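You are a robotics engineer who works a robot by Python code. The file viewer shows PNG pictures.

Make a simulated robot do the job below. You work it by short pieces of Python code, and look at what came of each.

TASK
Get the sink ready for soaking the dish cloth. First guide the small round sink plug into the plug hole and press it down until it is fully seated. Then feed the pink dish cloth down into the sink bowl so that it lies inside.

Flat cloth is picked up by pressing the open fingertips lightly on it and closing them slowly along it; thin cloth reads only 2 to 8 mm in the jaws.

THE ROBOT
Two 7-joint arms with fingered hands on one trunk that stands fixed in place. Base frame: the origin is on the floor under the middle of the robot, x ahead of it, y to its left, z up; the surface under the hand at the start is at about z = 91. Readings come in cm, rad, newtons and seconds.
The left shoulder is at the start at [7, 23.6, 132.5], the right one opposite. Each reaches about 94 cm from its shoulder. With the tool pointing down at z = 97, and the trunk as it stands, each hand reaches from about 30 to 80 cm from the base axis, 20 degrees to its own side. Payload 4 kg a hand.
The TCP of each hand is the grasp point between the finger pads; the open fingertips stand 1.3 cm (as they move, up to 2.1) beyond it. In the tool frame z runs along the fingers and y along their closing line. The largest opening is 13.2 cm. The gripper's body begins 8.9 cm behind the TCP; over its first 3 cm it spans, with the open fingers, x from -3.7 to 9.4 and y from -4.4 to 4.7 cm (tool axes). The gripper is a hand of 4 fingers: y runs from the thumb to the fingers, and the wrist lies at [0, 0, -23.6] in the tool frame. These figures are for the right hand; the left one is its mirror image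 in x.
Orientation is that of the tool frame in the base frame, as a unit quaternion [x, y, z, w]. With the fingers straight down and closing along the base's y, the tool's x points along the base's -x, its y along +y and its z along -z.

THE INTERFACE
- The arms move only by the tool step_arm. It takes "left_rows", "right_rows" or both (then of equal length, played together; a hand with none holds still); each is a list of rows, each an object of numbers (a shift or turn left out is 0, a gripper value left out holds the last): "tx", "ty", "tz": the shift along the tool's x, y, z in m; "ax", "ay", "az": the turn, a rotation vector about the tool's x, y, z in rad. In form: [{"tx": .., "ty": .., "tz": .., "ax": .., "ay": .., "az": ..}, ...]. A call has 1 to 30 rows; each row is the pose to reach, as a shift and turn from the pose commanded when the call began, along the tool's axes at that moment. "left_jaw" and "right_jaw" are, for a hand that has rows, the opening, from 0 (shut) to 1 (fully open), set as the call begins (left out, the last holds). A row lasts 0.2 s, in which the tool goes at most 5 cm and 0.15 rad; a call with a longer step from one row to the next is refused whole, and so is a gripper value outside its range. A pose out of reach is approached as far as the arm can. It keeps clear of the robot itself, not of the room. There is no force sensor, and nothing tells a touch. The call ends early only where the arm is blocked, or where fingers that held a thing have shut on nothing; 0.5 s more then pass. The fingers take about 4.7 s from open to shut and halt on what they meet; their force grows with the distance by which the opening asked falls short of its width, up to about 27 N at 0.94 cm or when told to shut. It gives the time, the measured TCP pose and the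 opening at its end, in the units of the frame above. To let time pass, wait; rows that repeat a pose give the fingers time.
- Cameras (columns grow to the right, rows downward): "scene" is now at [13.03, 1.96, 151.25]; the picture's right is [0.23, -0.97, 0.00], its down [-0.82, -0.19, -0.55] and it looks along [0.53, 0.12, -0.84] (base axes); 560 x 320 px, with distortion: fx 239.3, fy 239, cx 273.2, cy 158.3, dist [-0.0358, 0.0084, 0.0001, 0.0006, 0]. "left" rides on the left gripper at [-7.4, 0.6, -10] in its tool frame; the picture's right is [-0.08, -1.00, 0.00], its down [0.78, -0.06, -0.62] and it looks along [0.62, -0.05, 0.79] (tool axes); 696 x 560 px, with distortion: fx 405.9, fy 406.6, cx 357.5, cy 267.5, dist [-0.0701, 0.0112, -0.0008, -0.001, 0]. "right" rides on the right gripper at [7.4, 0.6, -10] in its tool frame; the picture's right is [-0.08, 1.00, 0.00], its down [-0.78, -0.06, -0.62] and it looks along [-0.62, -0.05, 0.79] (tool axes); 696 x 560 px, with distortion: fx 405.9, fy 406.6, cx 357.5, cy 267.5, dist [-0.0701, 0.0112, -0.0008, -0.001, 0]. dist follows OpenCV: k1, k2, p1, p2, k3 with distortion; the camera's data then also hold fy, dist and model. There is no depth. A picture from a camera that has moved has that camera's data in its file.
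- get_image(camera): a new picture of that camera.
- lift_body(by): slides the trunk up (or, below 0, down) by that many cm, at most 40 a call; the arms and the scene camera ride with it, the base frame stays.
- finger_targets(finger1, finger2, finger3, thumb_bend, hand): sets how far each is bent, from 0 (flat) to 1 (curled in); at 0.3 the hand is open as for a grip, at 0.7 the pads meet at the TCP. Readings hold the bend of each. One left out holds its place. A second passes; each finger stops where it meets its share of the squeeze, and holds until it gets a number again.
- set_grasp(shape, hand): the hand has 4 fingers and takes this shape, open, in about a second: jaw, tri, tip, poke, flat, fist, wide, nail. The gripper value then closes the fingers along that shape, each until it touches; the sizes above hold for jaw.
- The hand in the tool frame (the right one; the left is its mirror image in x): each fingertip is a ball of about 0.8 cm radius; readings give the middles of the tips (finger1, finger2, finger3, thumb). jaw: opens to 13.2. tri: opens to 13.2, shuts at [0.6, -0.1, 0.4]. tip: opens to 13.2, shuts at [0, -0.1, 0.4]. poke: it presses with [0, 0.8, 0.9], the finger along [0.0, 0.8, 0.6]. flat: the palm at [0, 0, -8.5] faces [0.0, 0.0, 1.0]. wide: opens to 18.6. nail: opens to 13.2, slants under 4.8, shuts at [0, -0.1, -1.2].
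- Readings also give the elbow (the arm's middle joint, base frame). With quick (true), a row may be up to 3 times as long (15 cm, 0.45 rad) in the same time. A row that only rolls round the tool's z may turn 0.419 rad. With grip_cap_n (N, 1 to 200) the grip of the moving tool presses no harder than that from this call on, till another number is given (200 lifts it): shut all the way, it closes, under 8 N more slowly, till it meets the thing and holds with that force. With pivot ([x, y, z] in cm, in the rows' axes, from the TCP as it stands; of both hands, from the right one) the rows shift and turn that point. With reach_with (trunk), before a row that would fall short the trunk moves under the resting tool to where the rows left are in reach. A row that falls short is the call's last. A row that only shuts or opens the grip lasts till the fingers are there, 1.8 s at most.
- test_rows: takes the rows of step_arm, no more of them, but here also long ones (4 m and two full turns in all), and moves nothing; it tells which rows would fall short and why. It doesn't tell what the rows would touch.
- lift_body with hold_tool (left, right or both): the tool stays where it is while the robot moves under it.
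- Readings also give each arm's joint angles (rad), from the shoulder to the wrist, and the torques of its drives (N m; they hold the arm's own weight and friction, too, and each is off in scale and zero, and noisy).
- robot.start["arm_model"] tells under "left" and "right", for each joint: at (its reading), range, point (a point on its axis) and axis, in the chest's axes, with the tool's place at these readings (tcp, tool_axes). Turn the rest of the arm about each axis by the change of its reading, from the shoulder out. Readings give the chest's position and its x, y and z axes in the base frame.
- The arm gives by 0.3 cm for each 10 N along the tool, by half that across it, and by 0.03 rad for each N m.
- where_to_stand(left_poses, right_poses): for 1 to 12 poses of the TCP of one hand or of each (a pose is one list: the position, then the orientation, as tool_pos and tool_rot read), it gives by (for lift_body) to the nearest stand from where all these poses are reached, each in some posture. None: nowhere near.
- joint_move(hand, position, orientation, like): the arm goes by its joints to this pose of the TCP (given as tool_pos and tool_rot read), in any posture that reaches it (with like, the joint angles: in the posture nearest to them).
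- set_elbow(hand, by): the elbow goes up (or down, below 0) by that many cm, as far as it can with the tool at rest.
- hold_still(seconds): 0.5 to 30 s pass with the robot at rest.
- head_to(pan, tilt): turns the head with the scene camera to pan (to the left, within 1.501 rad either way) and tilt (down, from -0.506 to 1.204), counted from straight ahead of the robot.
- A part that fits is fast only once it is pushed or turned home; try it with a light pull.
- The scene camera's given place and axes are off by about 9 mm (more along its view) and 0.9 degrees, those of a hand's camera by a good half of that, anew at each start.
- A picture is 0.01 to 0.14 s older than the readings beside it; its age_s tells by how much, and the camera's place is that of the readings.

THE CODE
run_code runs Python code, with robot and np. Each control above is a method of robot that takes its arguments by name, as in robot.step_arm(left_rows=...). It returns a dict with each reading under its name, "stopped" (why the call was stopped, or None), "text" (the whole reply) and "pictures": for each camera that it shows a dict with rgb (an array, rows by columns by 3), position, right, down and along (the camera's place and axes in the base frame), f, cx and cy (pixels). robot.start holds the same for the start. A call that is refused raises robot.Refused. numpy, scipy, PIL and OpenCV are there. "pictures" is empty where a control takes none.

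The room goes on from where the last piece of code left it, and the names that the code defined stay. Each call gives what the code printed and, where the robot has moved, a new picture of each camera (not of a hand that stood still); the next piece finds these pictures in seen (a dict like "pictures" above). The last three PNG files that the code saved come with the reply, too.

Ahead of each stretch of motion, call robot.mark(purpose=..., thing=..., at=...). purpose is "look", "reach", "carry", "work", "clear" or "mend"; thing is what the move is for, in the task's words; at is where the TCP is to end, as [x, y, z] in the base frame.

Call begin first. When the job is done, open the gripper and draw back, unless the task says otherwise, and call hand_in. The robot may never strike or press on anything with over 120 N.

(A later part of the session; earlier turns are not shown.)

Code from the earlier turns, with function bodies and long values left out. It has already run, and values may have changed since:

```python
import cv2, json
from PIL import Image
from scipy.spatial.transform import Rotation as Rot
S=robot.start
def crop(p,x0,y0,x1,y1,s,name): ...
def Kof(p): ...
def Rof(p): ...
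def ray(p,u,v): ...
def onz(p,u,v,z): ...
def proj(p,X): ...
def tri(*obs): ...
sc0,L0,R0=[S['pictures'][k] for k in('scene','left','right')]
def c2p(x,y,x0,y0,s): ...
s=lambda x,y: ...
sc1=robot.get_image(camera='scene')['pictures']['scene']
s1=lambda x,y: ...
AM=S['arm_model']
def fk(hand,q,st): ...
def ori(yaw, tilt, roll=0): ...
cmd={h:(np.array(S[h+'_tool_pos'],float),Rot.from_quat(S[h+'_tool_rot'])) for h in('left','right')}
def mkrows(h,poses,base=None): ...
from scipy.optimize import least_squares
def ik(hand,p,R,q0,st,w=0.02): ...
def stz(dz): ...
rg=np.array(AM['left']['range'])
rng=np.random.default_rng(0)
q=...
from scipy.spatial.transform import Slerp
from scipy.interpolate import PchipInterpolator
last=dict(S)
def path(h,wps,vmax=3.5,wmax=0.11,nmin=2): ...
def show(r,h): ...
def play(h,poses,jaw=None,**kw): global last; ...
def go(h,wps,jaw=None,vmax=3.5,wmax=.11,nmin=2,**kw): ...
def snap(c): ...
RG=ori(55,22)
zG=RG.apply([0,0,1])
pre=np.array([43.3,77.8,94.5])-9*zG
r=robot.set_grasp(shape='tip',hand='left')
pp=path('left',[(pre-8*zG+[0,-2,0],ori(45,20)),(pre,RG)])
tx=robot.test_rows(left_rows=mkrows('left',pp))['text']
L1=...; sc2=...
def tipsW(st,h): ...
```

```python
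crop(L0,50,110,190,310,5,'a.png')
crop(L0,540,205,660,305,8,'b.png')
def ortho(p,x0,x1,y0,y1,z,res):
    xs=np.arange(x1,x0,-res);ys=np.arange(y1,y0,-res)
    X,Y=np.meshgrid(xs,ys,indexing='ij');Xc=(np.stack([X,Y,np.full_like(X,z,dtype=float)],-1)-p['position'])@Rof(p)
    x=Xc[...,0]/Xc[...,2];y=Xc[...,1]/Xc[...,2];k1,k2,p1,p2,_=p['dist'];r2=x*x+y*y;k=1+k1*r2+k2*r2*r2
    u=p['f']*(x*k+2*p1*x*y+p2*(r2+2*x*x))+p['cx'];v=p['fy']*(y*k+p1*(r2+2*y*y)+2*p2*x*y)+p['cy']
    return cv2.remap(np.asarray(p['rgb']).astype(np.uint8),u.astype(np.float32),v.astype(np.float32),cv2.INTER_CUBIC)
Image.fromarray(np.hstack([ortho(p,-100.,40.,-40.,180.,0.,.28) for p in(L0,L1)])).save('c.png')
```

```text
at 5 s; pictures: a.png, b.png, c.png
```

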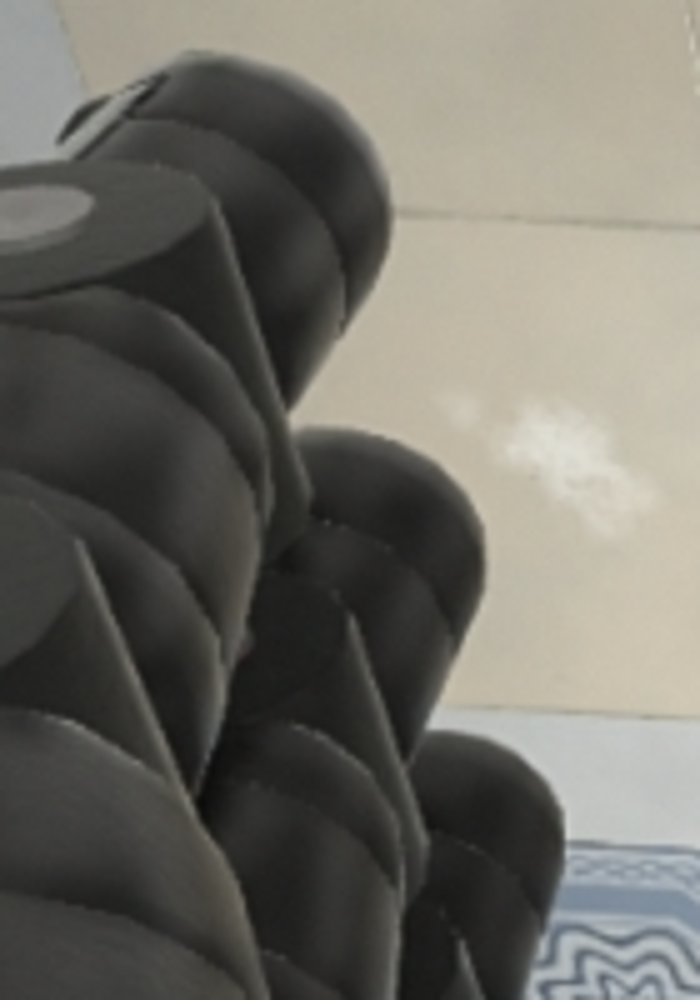

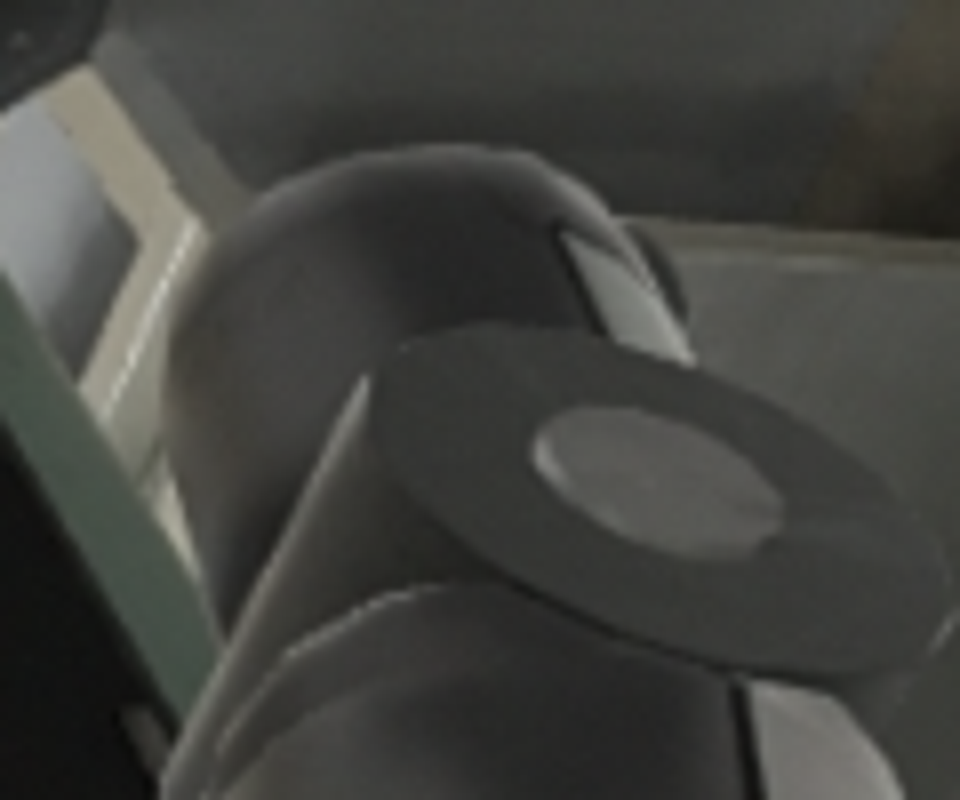

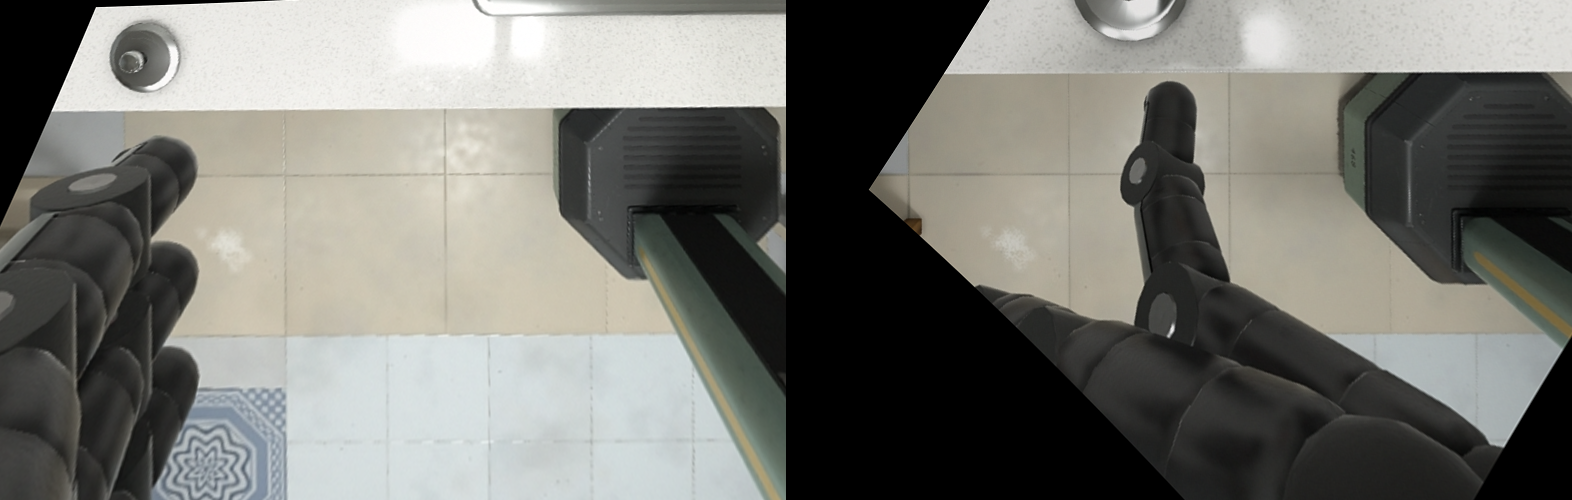

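```python
def corr(p,d):
    q=dict(p);R=Rof(p);q['position']=np.array(p['position'])+R@d[:3];R2=R@Rot.from_rotvec(d[3:6]).as_matrix()
    q['right'],q['down'],q['along']=R2.T;return q
tipobs=[(L0,0,(96.6,150.6)),(L0,1,(120.2,220.6)),(L0,2,(139.6,277.6)),(L0,3,(592,252.7)),(L1,1,(256.2,228.2)),(L1,3,(462.6,243.2))]
def o2px(p,cx,cy): return proj(p,[40-cy*.28,180-cx*.28,0])[0]
floor=[(o2px(L0,285,175),o2px(L1,1069-786,174)),(o2px(L0,445,174),o2px(L1,1229-786,174)),(o2px(L0,591,334),o2px(L1,1375-786,333))]
disc0=[c2p(x,y,0,0,8) for x,y in [(219,320),(250,205),(330,152),(400,141),(500,170),(620,270),(700,400),(724,520),(690,625),(570,673),(450,640),(330,555),(250,440)]]
disc1=[c2p(x,y,265,50,7) for x,y in [(99,530),(130,360),(240,190),(400,97),(540,76),(700,115),(850,225),(945,400),(964,550),(910,770),(770,915),(540,976),(330,925),(170,770)]]
knob0=[c2p(x,y,0,0,8) for x,y in [(306,420),(330,375),(380,360),(440,388),(480,450),(470,505),(420,530),(350,505)]]
knob1=[c2p(x,y,265,50,7) for x,y in [(388,525),(425,425),(530,380),(630,420),(672,520),(632,630),(525,669),(425,625)]]
top0=[c2p(x,y,0,0,8) for x,y in [(256,330),(290,218),(380,205),(500,250),(600,345),(655,480),(625,590),(540,626)]]
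top1=[c2p(x,y,265,50,7) for x,y in [(183,520),(260,300),(420,182),(540,168),(800,300),(882,520),(820,735),(560,897),(340,835),(215,690)]]
def circres(p,pts,c,rad):
    return [ (np.linalg.norm(onz(p,u,v,c[2])[:2]-c[:2])-rad) for u,v in pts]
def f(x):
    d=x[:6];a,b=corr(L0,d),corr(L1,d);res=list(d[:3]/.3)+list(d[3:]/.005)
    for p,i,uv in tipobs: res+=list((proj(corr(p,d),tipsW(p['st'],'left')[i])[0]-uv)/2.5)
    for u0,u1 in floor: res+=list((onz(a,*u0,0)-onz(b,*u1,0))[:2]/.7)
    for j,(A,B) in enumerate([(disc0,disc1),(knob0,knob1),(top0,top1)]):
        c=np.r_[x[6:8],x[8+2*j]]
        res+=list(np.array(circres(a,A,c,x[9+2*j]))/.1)+list(np.array(circres(b,B,c,x[9+2*j]))/.05)
    return np.array(res)
sol=least_squares(f,np.r_[np.zeros(6),43,78,93,3.2,95,1,93.5,2.6]);x=sol.x;dL=x[:6].copy()
print(np.round(x,4).tolist(),sol.cost);print(np.sqrt(np.diag(np.linalg.inv(sol.jac.T@sol.jac))))
a,b=corr(L0,dL),corr(L1,dL)
# counter height by texture match
from scipy.ndimage import gaussian_filter as gf
for z in np.arange(89.5,92.6,.5):
    A,B=[ortho(p,40.,47.,63.,73.,z,.05).astype(np.float32).mean(2) for p in(a,b)]
    A=gf(A,1)-gf(A,6);B=gf(B,1.5)-gf(B,6)
    m=cv2.matchTemplate(A,B[25:-25,30:-30],cv2.TM_CCOEFF_NORMED);i,j=np.unravel_index(m.argmax(),m.shape);print(z,round(float(m.max()),2),(i-25)*.05,(j-30)*.05)
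```

```text
[-0.0459, 0.2686, 0.2262, 0.0001, -0.0053, 0.0043, 43.0127, 78.7328, 91.2966, 3.4107, 93.1343, 1.0429, 91.7872, 2.6982] 16.55598843281241
[0.05 0.04 0.07 0.   0.   0.   0.04 0.05 0.16 0.02 0.16 0.02 0.16 0.02]
89.5 0.12 -0.65 0.15000000000000002
90.0 0.1 -0.8 0.5
90.5 0.11 0.9500000000000001 -1.1500000000000001
91.0 0.11 0.8 -0.75
91.5 0.1 0.65 -0.35000000000000003
92.0 0.1 0.5 0.05
92.5 0.1 1.1500000000000001 0.55
at 5 s; pictures: none, as the robot has not moved
```

```python
knob=np.array([43.01,78.73,92.9])
G=knob-0.43*zG
robot.mark(purpose='reach',thing='sink plug',at=G.tolist())
go('left',[(G+[0,0,2.2],RG)],jaw=0.28,vmax=2.2)
L2=snap('left');sc3=snap('scene')
c=corr(L2,dL)
def circ(c,r,n=60): t=np.linspace(0,2*np.pi,n);return np.array(c)+r*np.c_[np.cos(t),np.sin(t),0*t]
from PIL import ImageDraw
def overlay(p,sets,x0,y0,x1,y1,s,name):
    crop(p,x0,y0,x1,y1,s,name);im=Image.open(name);D=ImageDraw.Draw(im)
    for X,col in sets:
        for u,v in proj(p,X):
            a,b=(u-x0+.5)*s-.5,(v-y0+.5)*s-.5;D.ellipse([a-2,b-2,a+2,b+2],fill=col)
    im.save(name)
overlay(c,[(circ([43.01,78.73,91.3],3.41),'red'),(circ([43.01,78.73,93.13],1.043),'lime'),(tipsW(last,'left'),'yellow')],220,90,490,330,4,'a.png')
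crop(sc3,70,170,150,230,12,'b.png')
```

```text
t 7.9 stopped None pos [42.69, 78.54, 95.53] rot [-0.453, 0.871, 0.089, 0.169] w 3.68
  cmd [42.92 78.6  95.5 ] rot err [0.001, 0.001, -0.0] tips [[-2.27, 10.2, -1.23], [-0.09, 2.54, 0.5], [2.4, 10.23, -1.24], [-0.03, -2.84, 0.39]]
  q [0.021, 1.55, -0.244, 1.248, -1.04, -0.182, -2.517] tau [9.68, 23.12, 8.05, -0.25, 0.39, -0.28, 0.03] elbow [10.01, 58.46, 130.92] chest [0.41, 0.3, 132.42]
at 8 s; pictures: scene, left, a.png, b.png
```

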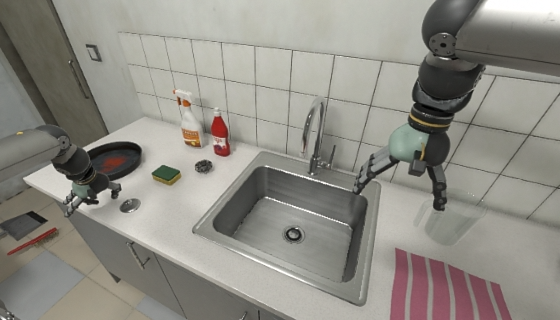

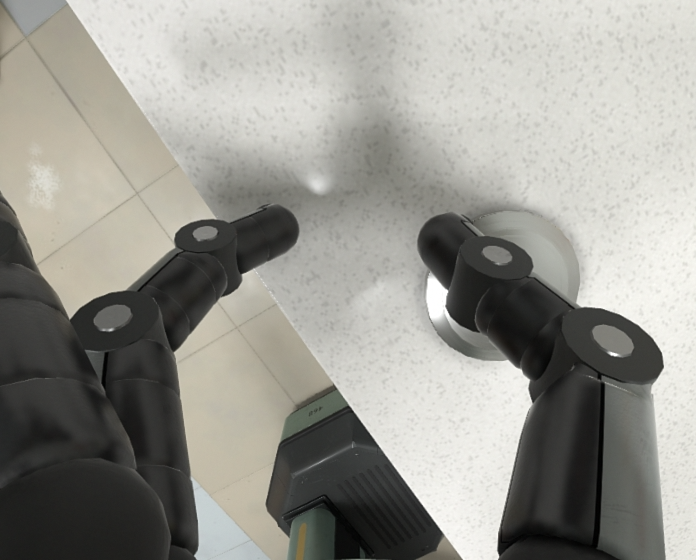

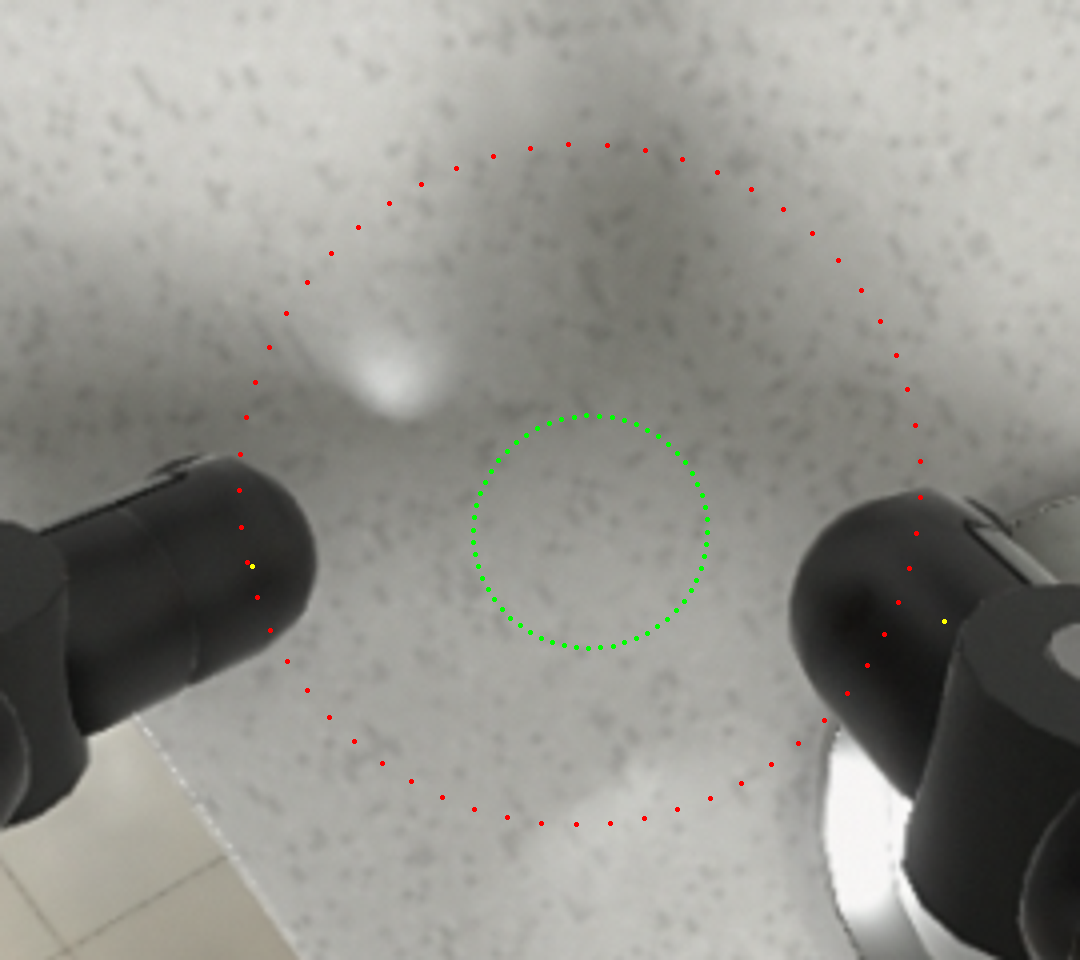

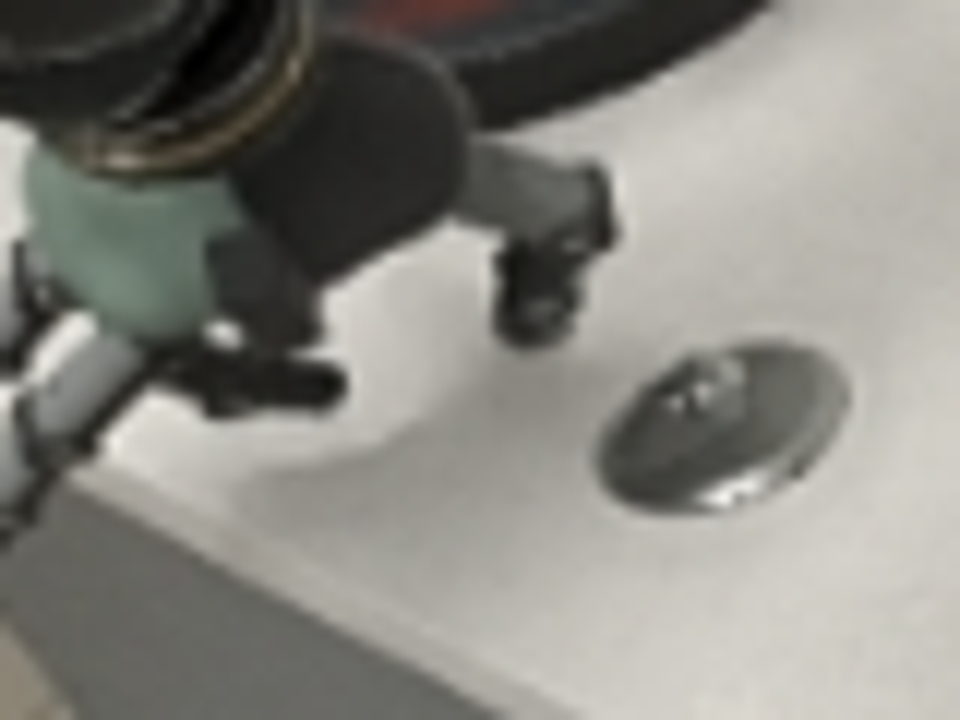

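```python
L2b=snap('left');sc3b=snap('scene')
print(np.abs(L2b['rgb'].astype(float)-L2['rgb'])[200:370,420:590].mean(),np.abs(L2b['rgb'].astype(float)-L2['rgb'])[0:170,420:590].mean())
crop(L2b,410,195,600,375,6,'a.png')
b,c=corr(L1,dL),corr(L2b,dL)
for z in np.arange(89,91.6,.25):
    out=[]
    for box in [(44.,52.,82.,87.),(48.5,56.,74.,82.)]:
        A,B=[ortho(p,*box,z,.04).astype(np.float32).mean(2) for p in(b,c)]
        A=gf(A,1)-gf(A,6);B=gf(B,1)-gf(B,6)
        m=cv2.matchTemplate(A,B[25:-25,25:-25],cv2.TM_CCOEFF_NORMED);i,j=np.unravel_index(m.argmax(),m.shape);out+=[m.max(),(i-25)*.04,(j-25)*.04]
    print(z,np.array(out))
crop(sc3b,105,188,155,223,20,'c.png')
```

```text
0.9637254901960784 1.2409342560553633
89.0 [ 0.95  1.    1.    0.18  0.2  -0.28]
89.25 [ 0.96  1.    1.    0.19  0.16 -0.24]
89.5 [ 0.96  1.    1.    0.18  0.16 -0.16]
89.75 [ 0.96  1.    1.    0.18  0.12 -0.12]
90.0 [ 0.96  1.    1.    0.18  0.08 -0.08]
90.25 [ 0.97  1.    1.    0.18  0.08 -0.04]
90.5 [0.97 1.   1.   0.32 1.   0.96]
90.75 [0.98 1.   1.   0.42 1.   1.  ]
91.0 [0.98 1.   1.   0.42 1.   1.  ]
91.25 [0.97 1.   1.   0.45 1.   1.  ]
91.5 [0.97 1.   1.   0.47 1.   1.  ]
at 8 s; pictures: a.png, c.png
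```

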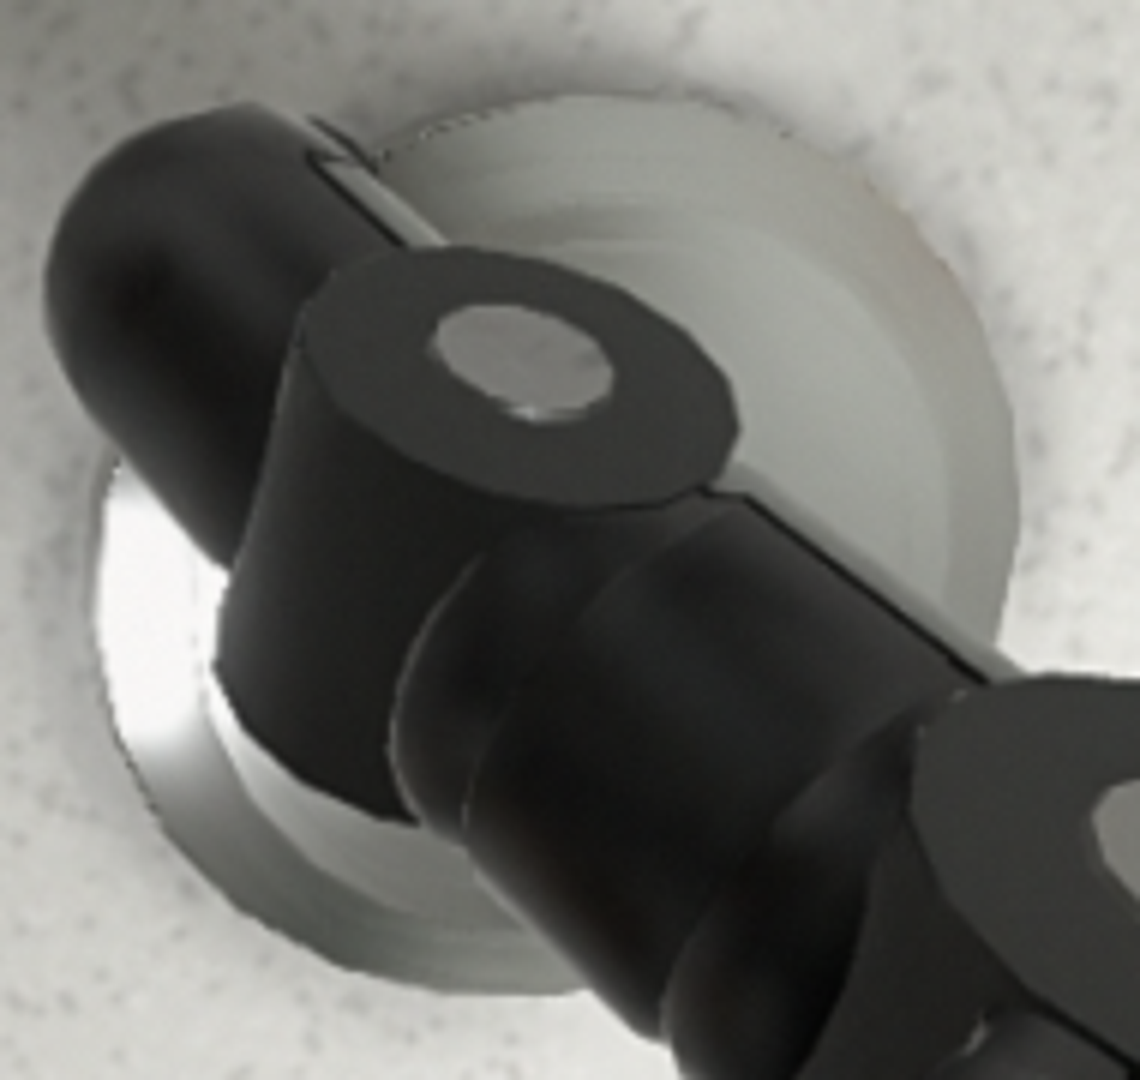

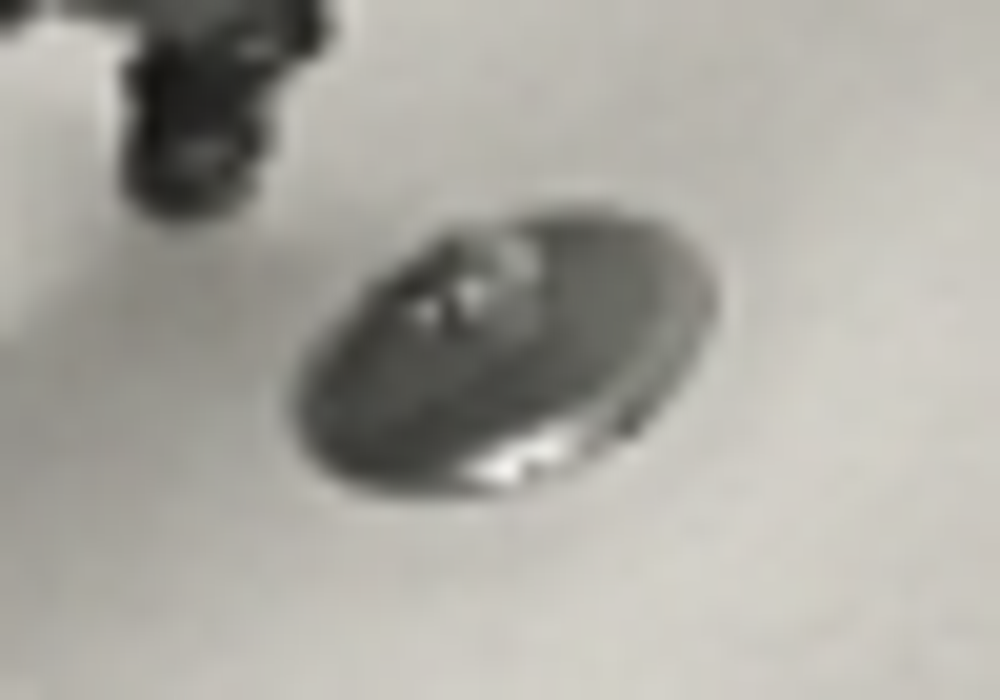

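```python
disc2=[c2p(x,y,410,195,6) for x,y in [(385,157),(480,113),(620,90),(780,130),(900,210),(985,330),(1018,500),(1000,640),(115,455),(88,600),(125,760),(230,895),(370,977),(540,996)]]
def fitc(p,pts,z=None,rad=None,x0=(45,74,91)):
    def f(x): return circres(p,pts,np.r_[x[:2],z if z is not None else x[2]],rad if rad is not None else x[3])+[1e-6*x[2],1e-6*x[3]]
    r=least_squares(f,np.r_[x0,3.]);return np.r_[r.x[:2],z if z is not None else r.x[2],rad if rad is not None else r.x[3]],np.std(r.fun)
print(fitc(c,disc2,z=91.3),fitc(c,disc2,rad=3.41))
Image.fromarray(np.hstack([ortho(p,36.,58.,66.,90.,90.3,.04) for p in(b,c)])).save('a.png')
for z in np.arange(89,91.6,.25):
    out=[]
    for box in [(39.5,43.5,82.5,85.5),(48.,53.,72.,77.),(39.5,42.,73.,76.)]:
        A,B=[ortho(p,*box,z,.025).astype(np.float32).mean(2) for p in(b,c)]
        A=gf(A,1.5)-gf(A,8);B=gf(B,1.5)-gf(B,8)
        m=cv2.matchTemplate(A,B[20:-20,20:-20],cv2.TM_CCOEFF_NORMED);i,j=np.unravel_index(m.argmax(),m.shape);out+=[m.max(),(i-20)*.025,(j-20)*.025]
    print(z,np.array(out))
for p in (L0,L1,L2,L2b):
    st=p['st'];R=Rot.from_quat(st['left_tool_rot']);print(R.inv().apply(p['position']-np.array(st['left_tool_pos'])),np.round(R.inv().apply(p['along']),4).tolist(),p['position'])
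```

```text
(array([46.43, 72.9 , 91.3 ,  3.39]), np.float64(0.021232377582209774)) (array([46.44, 72.86, 91.23,  3.41]), np.float64(0.021329020291616423))
89.0 [ 0.9  -0.15 -0.1   0.43  0.15 -0.38  0.56 -0.18 -0.38]
89.25 [ 0.92 -0.15 -0.08  0.44  0.12 -0.33  0.58 -0.15 -0.3 ]
89.5 [ 0.93 -0.12 -0.05  0.47  0.1  -0.25  0.6  -0.12 -0.25]
89.75 [ 0.94 -0.1  -0.03  0.52  0.1  -0.18  0.69 -0.1  -0.18]
90.0 [ 0.95 -0.08  0.    0.55  0.08 -0.12  0.84 -0.08 -0.12]
90.25 [ 0.95 -0.05  0.05  0.56  0.05 -0.05  0.91 -0.05 -0.08]
90.5 [ 0.95 -0.03  0.08  0.59  0.03  0.    0.92 -0.03  0.  ]
90.75 [ 0.95 -0.03  0.1   0.63  0.    0.08  0.93  0.    0.08]
91.0 [ 0.96  0.    0.12  0.63 -0.03  0.12  0.93  0.03  0.12]
91.25 [ 0.96  0.03  0.15  0.63 -0.03  0.2   0.94  0.05  0.2 ]
91.5 [ 0.95  0.05  0.18  0.62 -0.05  0.28  0.94  0.08  0.28]
[ -7.28   0.58 -10.07] [0.6155, -0.0501, 0.7865] [ 53.31  46.25 139.66]
[ -7.41   0.38 -10.06] [0.6156, -0.046, 0.7867] [ 42.8   77.75 114.91]
[-7.39  0.72 -9.99] [0.6148, -0.049, 0.7871] [ 43.9   81.48 107.56]
[-7.39  0.72 -9.99] [0.6148, -0.049, 0.7871] [ 43.9   81.48 107.56]
at 8 s; pictures: a.png
```

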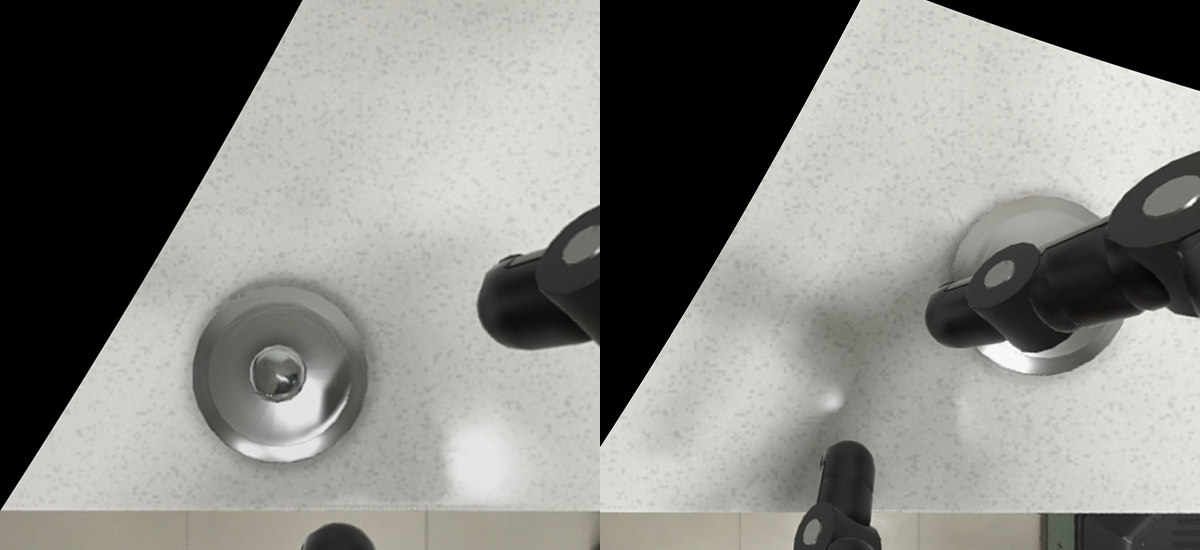

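```python
def toolcam(h):
    sx=1 if h=='left' else -1
    al=np.array([.6152*sx,-.0487,.7868]);al/=np.linalg.norm(al);ri=np.cross(al,[0,0,1.]);ri/=np.linalg.norm(ri)
    q={k:L0[k] for k in('f','fy','cx','cy','dist')};q.update(position=np.array([-7.38*sx,.58,-10.02]),right=ri,down=np.cross(al,ri),along=al);return q
TC={h:toolcam(h) for h in('left','right')};print(TC['left']['right'],TC['left']['down'],TC['right']['right'],TC['right']['down'])
def toolpose(p,h):
    R=Rof(p)@Rof(TC[h]).T;return np.array(p['position'])-R@TC[h]['position'],Rot.from_matrix(R)
tipobs=[([-2.3,7.4,.5],(96.6,150.6)),([0,7.4,.5],(120.2,220.6)),([2.3,7.4,.5],(139.6,277.6)),([0,-7.6,.4],(592,252.7)),([0,3.15,.48],(256.2,228.2)),([0,-3.33,.39],(462.6,243.2)),([0,2.61,.48],(273.2,229.3)),([0,-2.83,.39],(447,242))]
def f(x):
    d=x[:6];a,b,c=corr(L0,d),corr(L1,d),corr(L2b,d);res=list(d[:3]/.3)+list(d[3:]/.005)
    for X,uv in tipobs: res+=list((proj(corr(TC['left'],d),X)[0]-uv)/2.)
    for u0,u1 in floor: res+=list((onz(a,*u0,0)-onz(b,*u1,0))[:2]/.5)
    for j,(A,B) in enumerate([(disc0,disc1),(knob0,knob1),(top0,top1)]):
        cc=np.r_[x[6:8],x[8+2*j]]
        res+=list(np.array(circres(a,A,cc,x[9+2*j]))/.1)+list(np.array(circres(b,B,cc,x[9+2*j]))/.04)
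    res+=list(np.array(circres(c,disc2,np.r_[x[14:16],x[8]],x[9]))/.04)
    return np.array(res)
sol=least_squares(f,np.r_[np.zeros(6),43,78,93,3.2,95,1,93.5,2.6,46.4,72.9]);x=sol.x;dL=x[:6].copy();PX=x.copy()
print(np.round(x,4).tolist(),sol.cost)
print(toolpose(L1,'left')[0],pre,toolpose(L2b,'left')[0],cmd['left'][0])
knob=np.array([x[14],x[15],x[10]-.2]);G=knob-.43*zG
robot.mark(purpose='reach',thing='sink plug',at=G.tolist())
go('left',[((cmd['left'][0]+G+[0,0,2.])/2+[0,0,.5],RG),(G+[0,0,1.8],RG)],vmax=2.2)
L3=snap('left');sc4=snap('scene');c=corr(L3,dL)
overlay(c,[(circ([*x[14:16],x[8]],x[9]),'red'),(circ([*x[14:16],x[10]],x[11]),'lime')],220,90,490,330,4,'a.png')
crop(sc4,85,170,165,230,12,'b.png');print(toolpose(L3,'left')[0])
```

```text
[-0.08 -1.    0.  ] [ 0.78 -0.06 -0.62] [-0.08  1.    0.  ] [-0.78 -0.06 -0.62]
[0.0563, 0.3568, 0.1938, 0.0003, -0.0062, 0.0062, 43.0579, 78.6264, 91.3505, 3.4044, 93.2069, 1.0362, 91.8522, 2.6966, 46.4575, 72.7803] 20.122726602532218
[ 41.52  74.9  102.85] [ 41.37  75.04 102.84] [42.59 78.64 95.5 ] [42.92 78.6  95.5 ]
t 9.6 stopped None pos [46.1, 72.59, 95.19] rot [-0.453, 0.871, 0.088, 0.169] w 3.68
  cmd [46.37 72.65 95.21] rot err [-0.0, 0.0, -0.001] tips [[-2.27, 10.2, -1.23], [-0.09, 2.54, 0.5], [2.4, 10.23, -1.24], [-0.03, -2.84, 0.39]]
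  q [0.199, 1.412, -0.23, 1.356, -1.208, -0.407, -2.45] tau [10.63, 21.48, 7.88, 1.51, 0.34, -0.42, 0.0] elbow [11.39, 57.84, 126.74] chest [0.43, 0.32, 132.42]
[46.1  72.52 95.15]
at 10 s; pictures: scene, left, a.png, b.png
```

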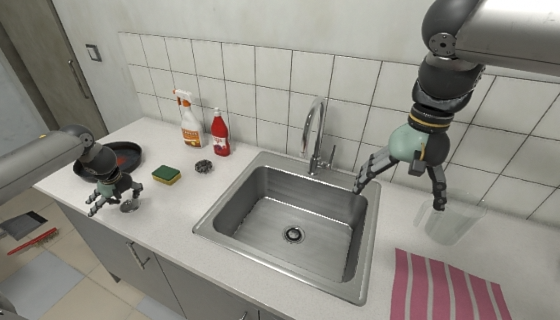

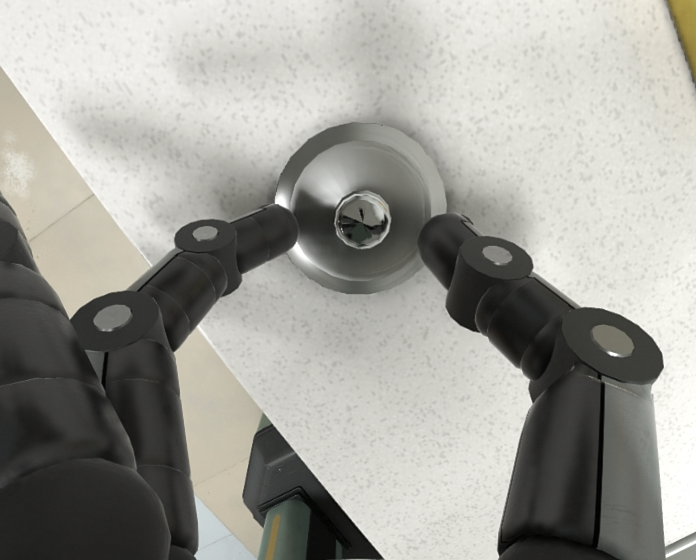

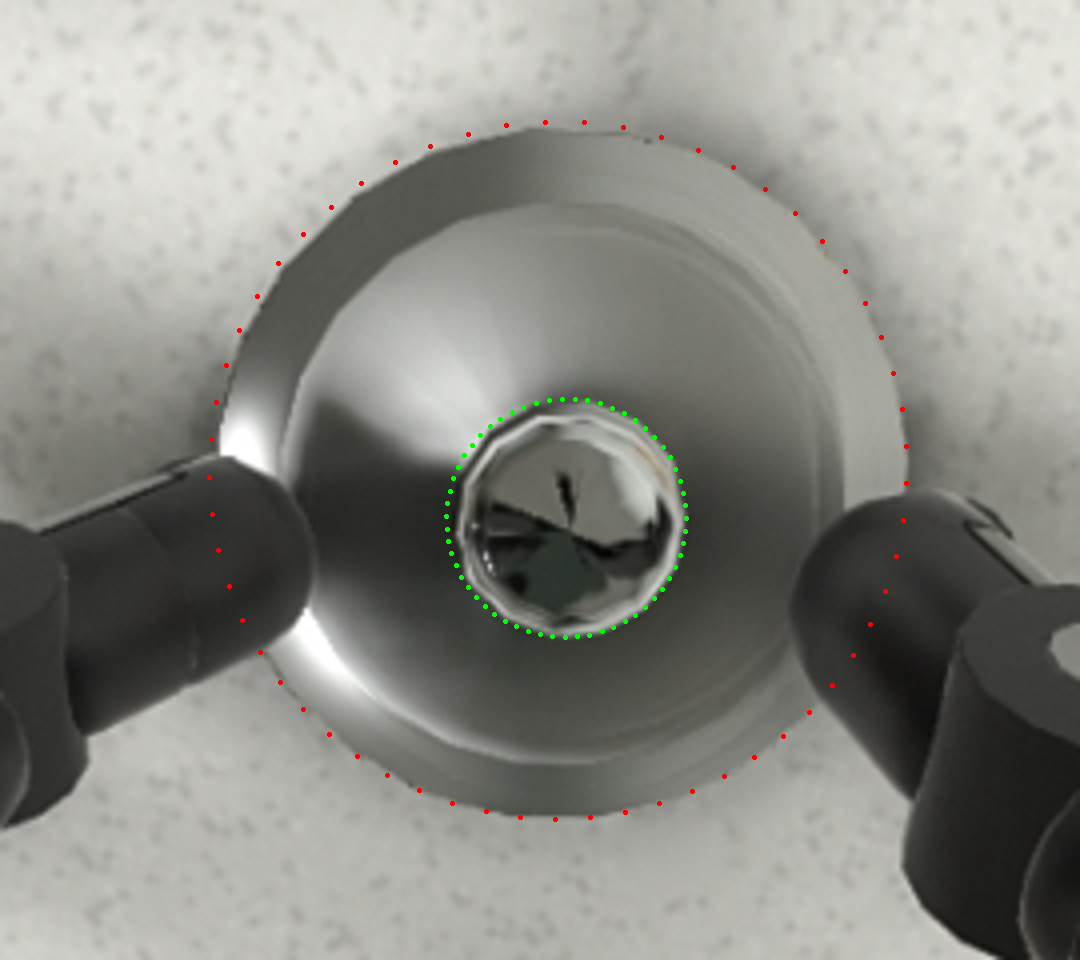

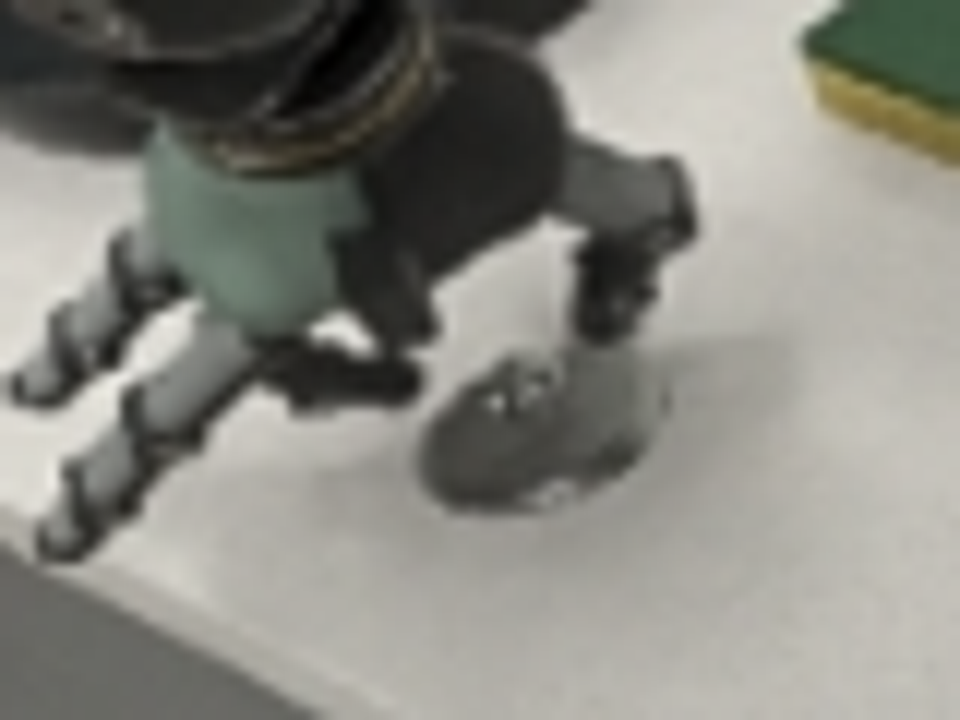

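```python
Gc=cmd['left'][0]+[.25,.06,-1.9]
go('left',[(Gc,RG)],vmax=1.2)
L4=snap('left')
overlay(corr(L4,dL),[(circ([*PX[14:16],PX[8]],PX[9]),'red'),(circ([*PX[14:16],PX[10]],PX[11]),'lime')],220,100,490,340,4,'a.png')
print(toolpose(L4,'left')[0])
# close only if the plug is still where it was
A,B=[ortho(corr(p,dL),44.,51.,70.,77.5,91.3,.04).astype(np.float32).mean(2) for p in(L3,L4)]
m=cv2.matchTemplate(A,B[15:-15,15:-15],cv2.TM_CCOEFF_NORMED);i,j=np.unravel_index(m.argmax(),m.shape);print(m.max(),i-15,j-15)
if m.max()>.7 and abs(i-15)<10 and abs(j-15)<10:
    play('left',[(Gc,RG)],jaw=0,grip_cap_n=14)
    L5=snap('left');crop(L5,220,100,490,340,4,'b.png')
```

```text
t 10.8 stopped None pos [46.36, 72.65, 93.43] rot [-0.453, 0.871, 0.088, 0.169] w 3.68
  cmd [46.62 72.71 93.31] rot err [-0.0, 0.0, -0.001] tips [[-2.27, 10.2, -1.23], [-0.09, 2.54, 0.5], [2.4, 10.23, -1.24], [-0.03, -2.84, 0.39]]
  q [0.211, 1.375, -0.251, 1.325, -1.18, -0.428, -2.484] tau [10.07, 22.11, 8.24, 2.55, 0.51, -0.29, 0.09] elbow [11.57, 57.39, 125.43] chest [0.44, 0.32, 132.42]
[46.44 72.48 93.45]
0.92707115 2 -3
t 13.2 stopped None pos [46.34, 72.66, 93.44] rot [-0.453, 0.871, 0.088, 0.169] w 1.68
  cmd [46.62 72.71 93.31] rot err [-0.0, 0.0, -0.001] tips [[-2.32, 8.14, 0.21], [-0.01, 1.52, 0.46], [2.25, 7.91, 0.32], [0.0, -1.69, 0.31]]
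  q [0.211, 1.375, -0.251, 1.325, -1.18, -0.428, -2.484] tau [10.73, 21.66, 8.25, 2.06, 0.52, -0.31, 0.08] elbow [11.57, 57.39, 125.43] chest [0.44, 0.32, 132.42]
at 13 s; pictures: scene, left, a.png, b.png
```

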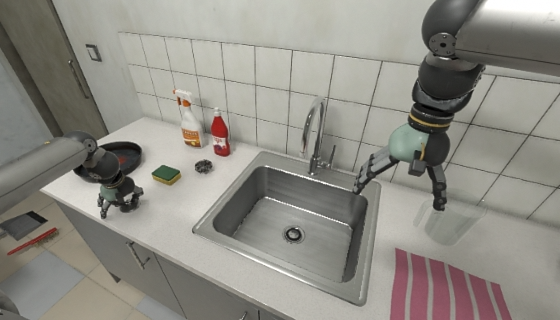

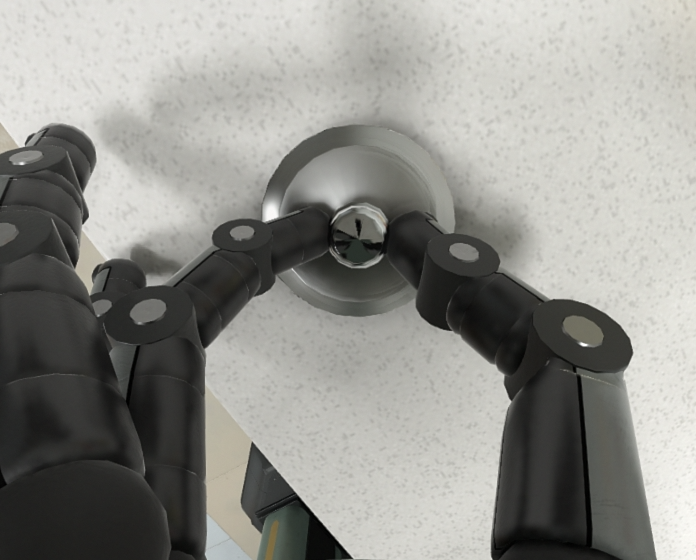

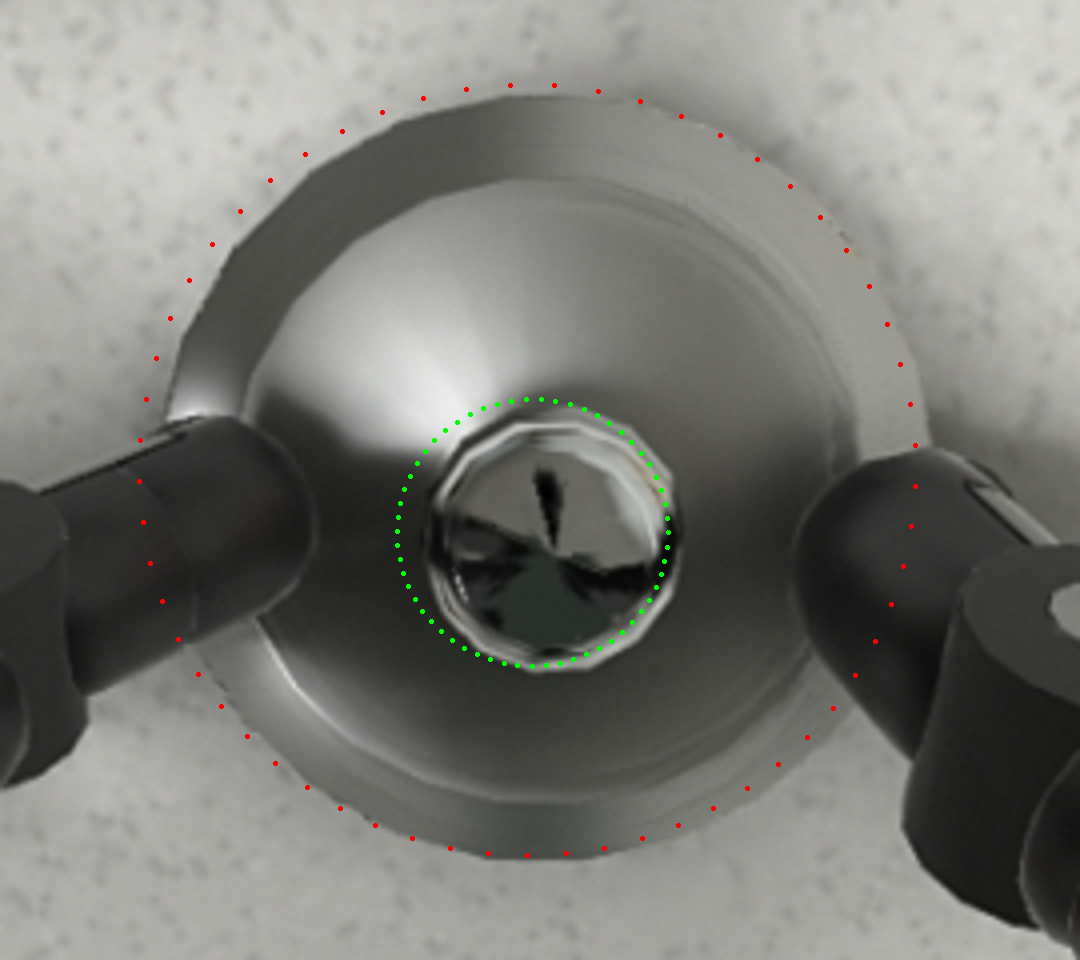

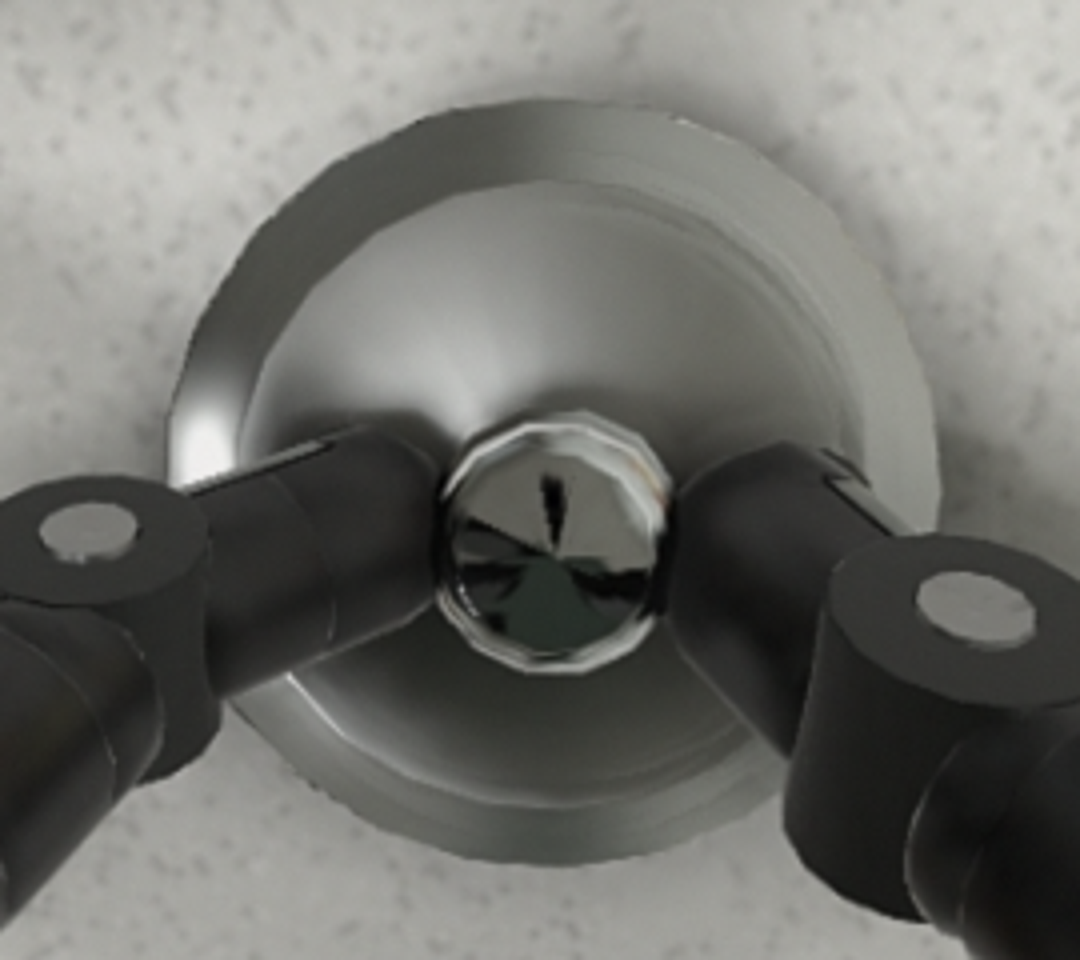

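```python
RS=ori(10,22)
robot.mark(purpose='carry',thing='sink plug',at=[72.3,20.5,76.5])
p0=cmd['left'][0].copy()
pp=[(p0+[0,0,.6],RG),(p0+[0,0,1.5],RG)]
sv=cmd['left'];cmd['left']=pp[-1]
pp+=path('left',[(p0+[1,-2,6.5],ori(52,22)),([53,50,101],ori(35,22)),([59,29,99],ori(16,22)),([64.5,21,90],RS)],vmax=3.8)
cmd['left']=sv
tx=robot.test_rows(left_rows=mkrows('left',pp))['text'];print(len(pp),tx)
if 'every row' in tx:
    play('left',pp)
    L6=snap('left');sc6=snap('scene');R6=snap('right')
    crop(L6,220,0,490,340,3,'a.png');Image.fromarray(R6['rgb']).save('b.png');crop(sc6,140,60,420,320,4,'c.png')
```

```text
21 every row is in reach
left fingertips at the last pose, as now bent (base frame): [[65.1, 29.2, 90.8], [64.3, 22.4, 89.7], [61.0, 28.3, 89.0], [64.8, 19.2, 89.8]]
t 18.5 stopped None pos [64.17, 21.0, 89.9] rot [-0.086, 0.978, 0.013, 0.189] w 1.69
  cmd [64.5 21.  90. ] rot err [-0.007, 0.002, -0.0] tips [[-2.33, 7.87, 0.4], [-0.01, 1.52, 0.46], [2.36, 7.79, 0.42], [0.0, -1.69, 0.31]]
  q [1.477, 0.611, -1.836, 1.552, -1.061, -0.412, -2.073] tau [22.55, 1.69, 8.21, 1.06, 0.27, -0.37, 0.06] elbow [36.97, 40.96, 128.72] chest [0.5, 0.24, 132.51]
at 19 s; pictures: scene, left, a.png, b.png, c.png
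```

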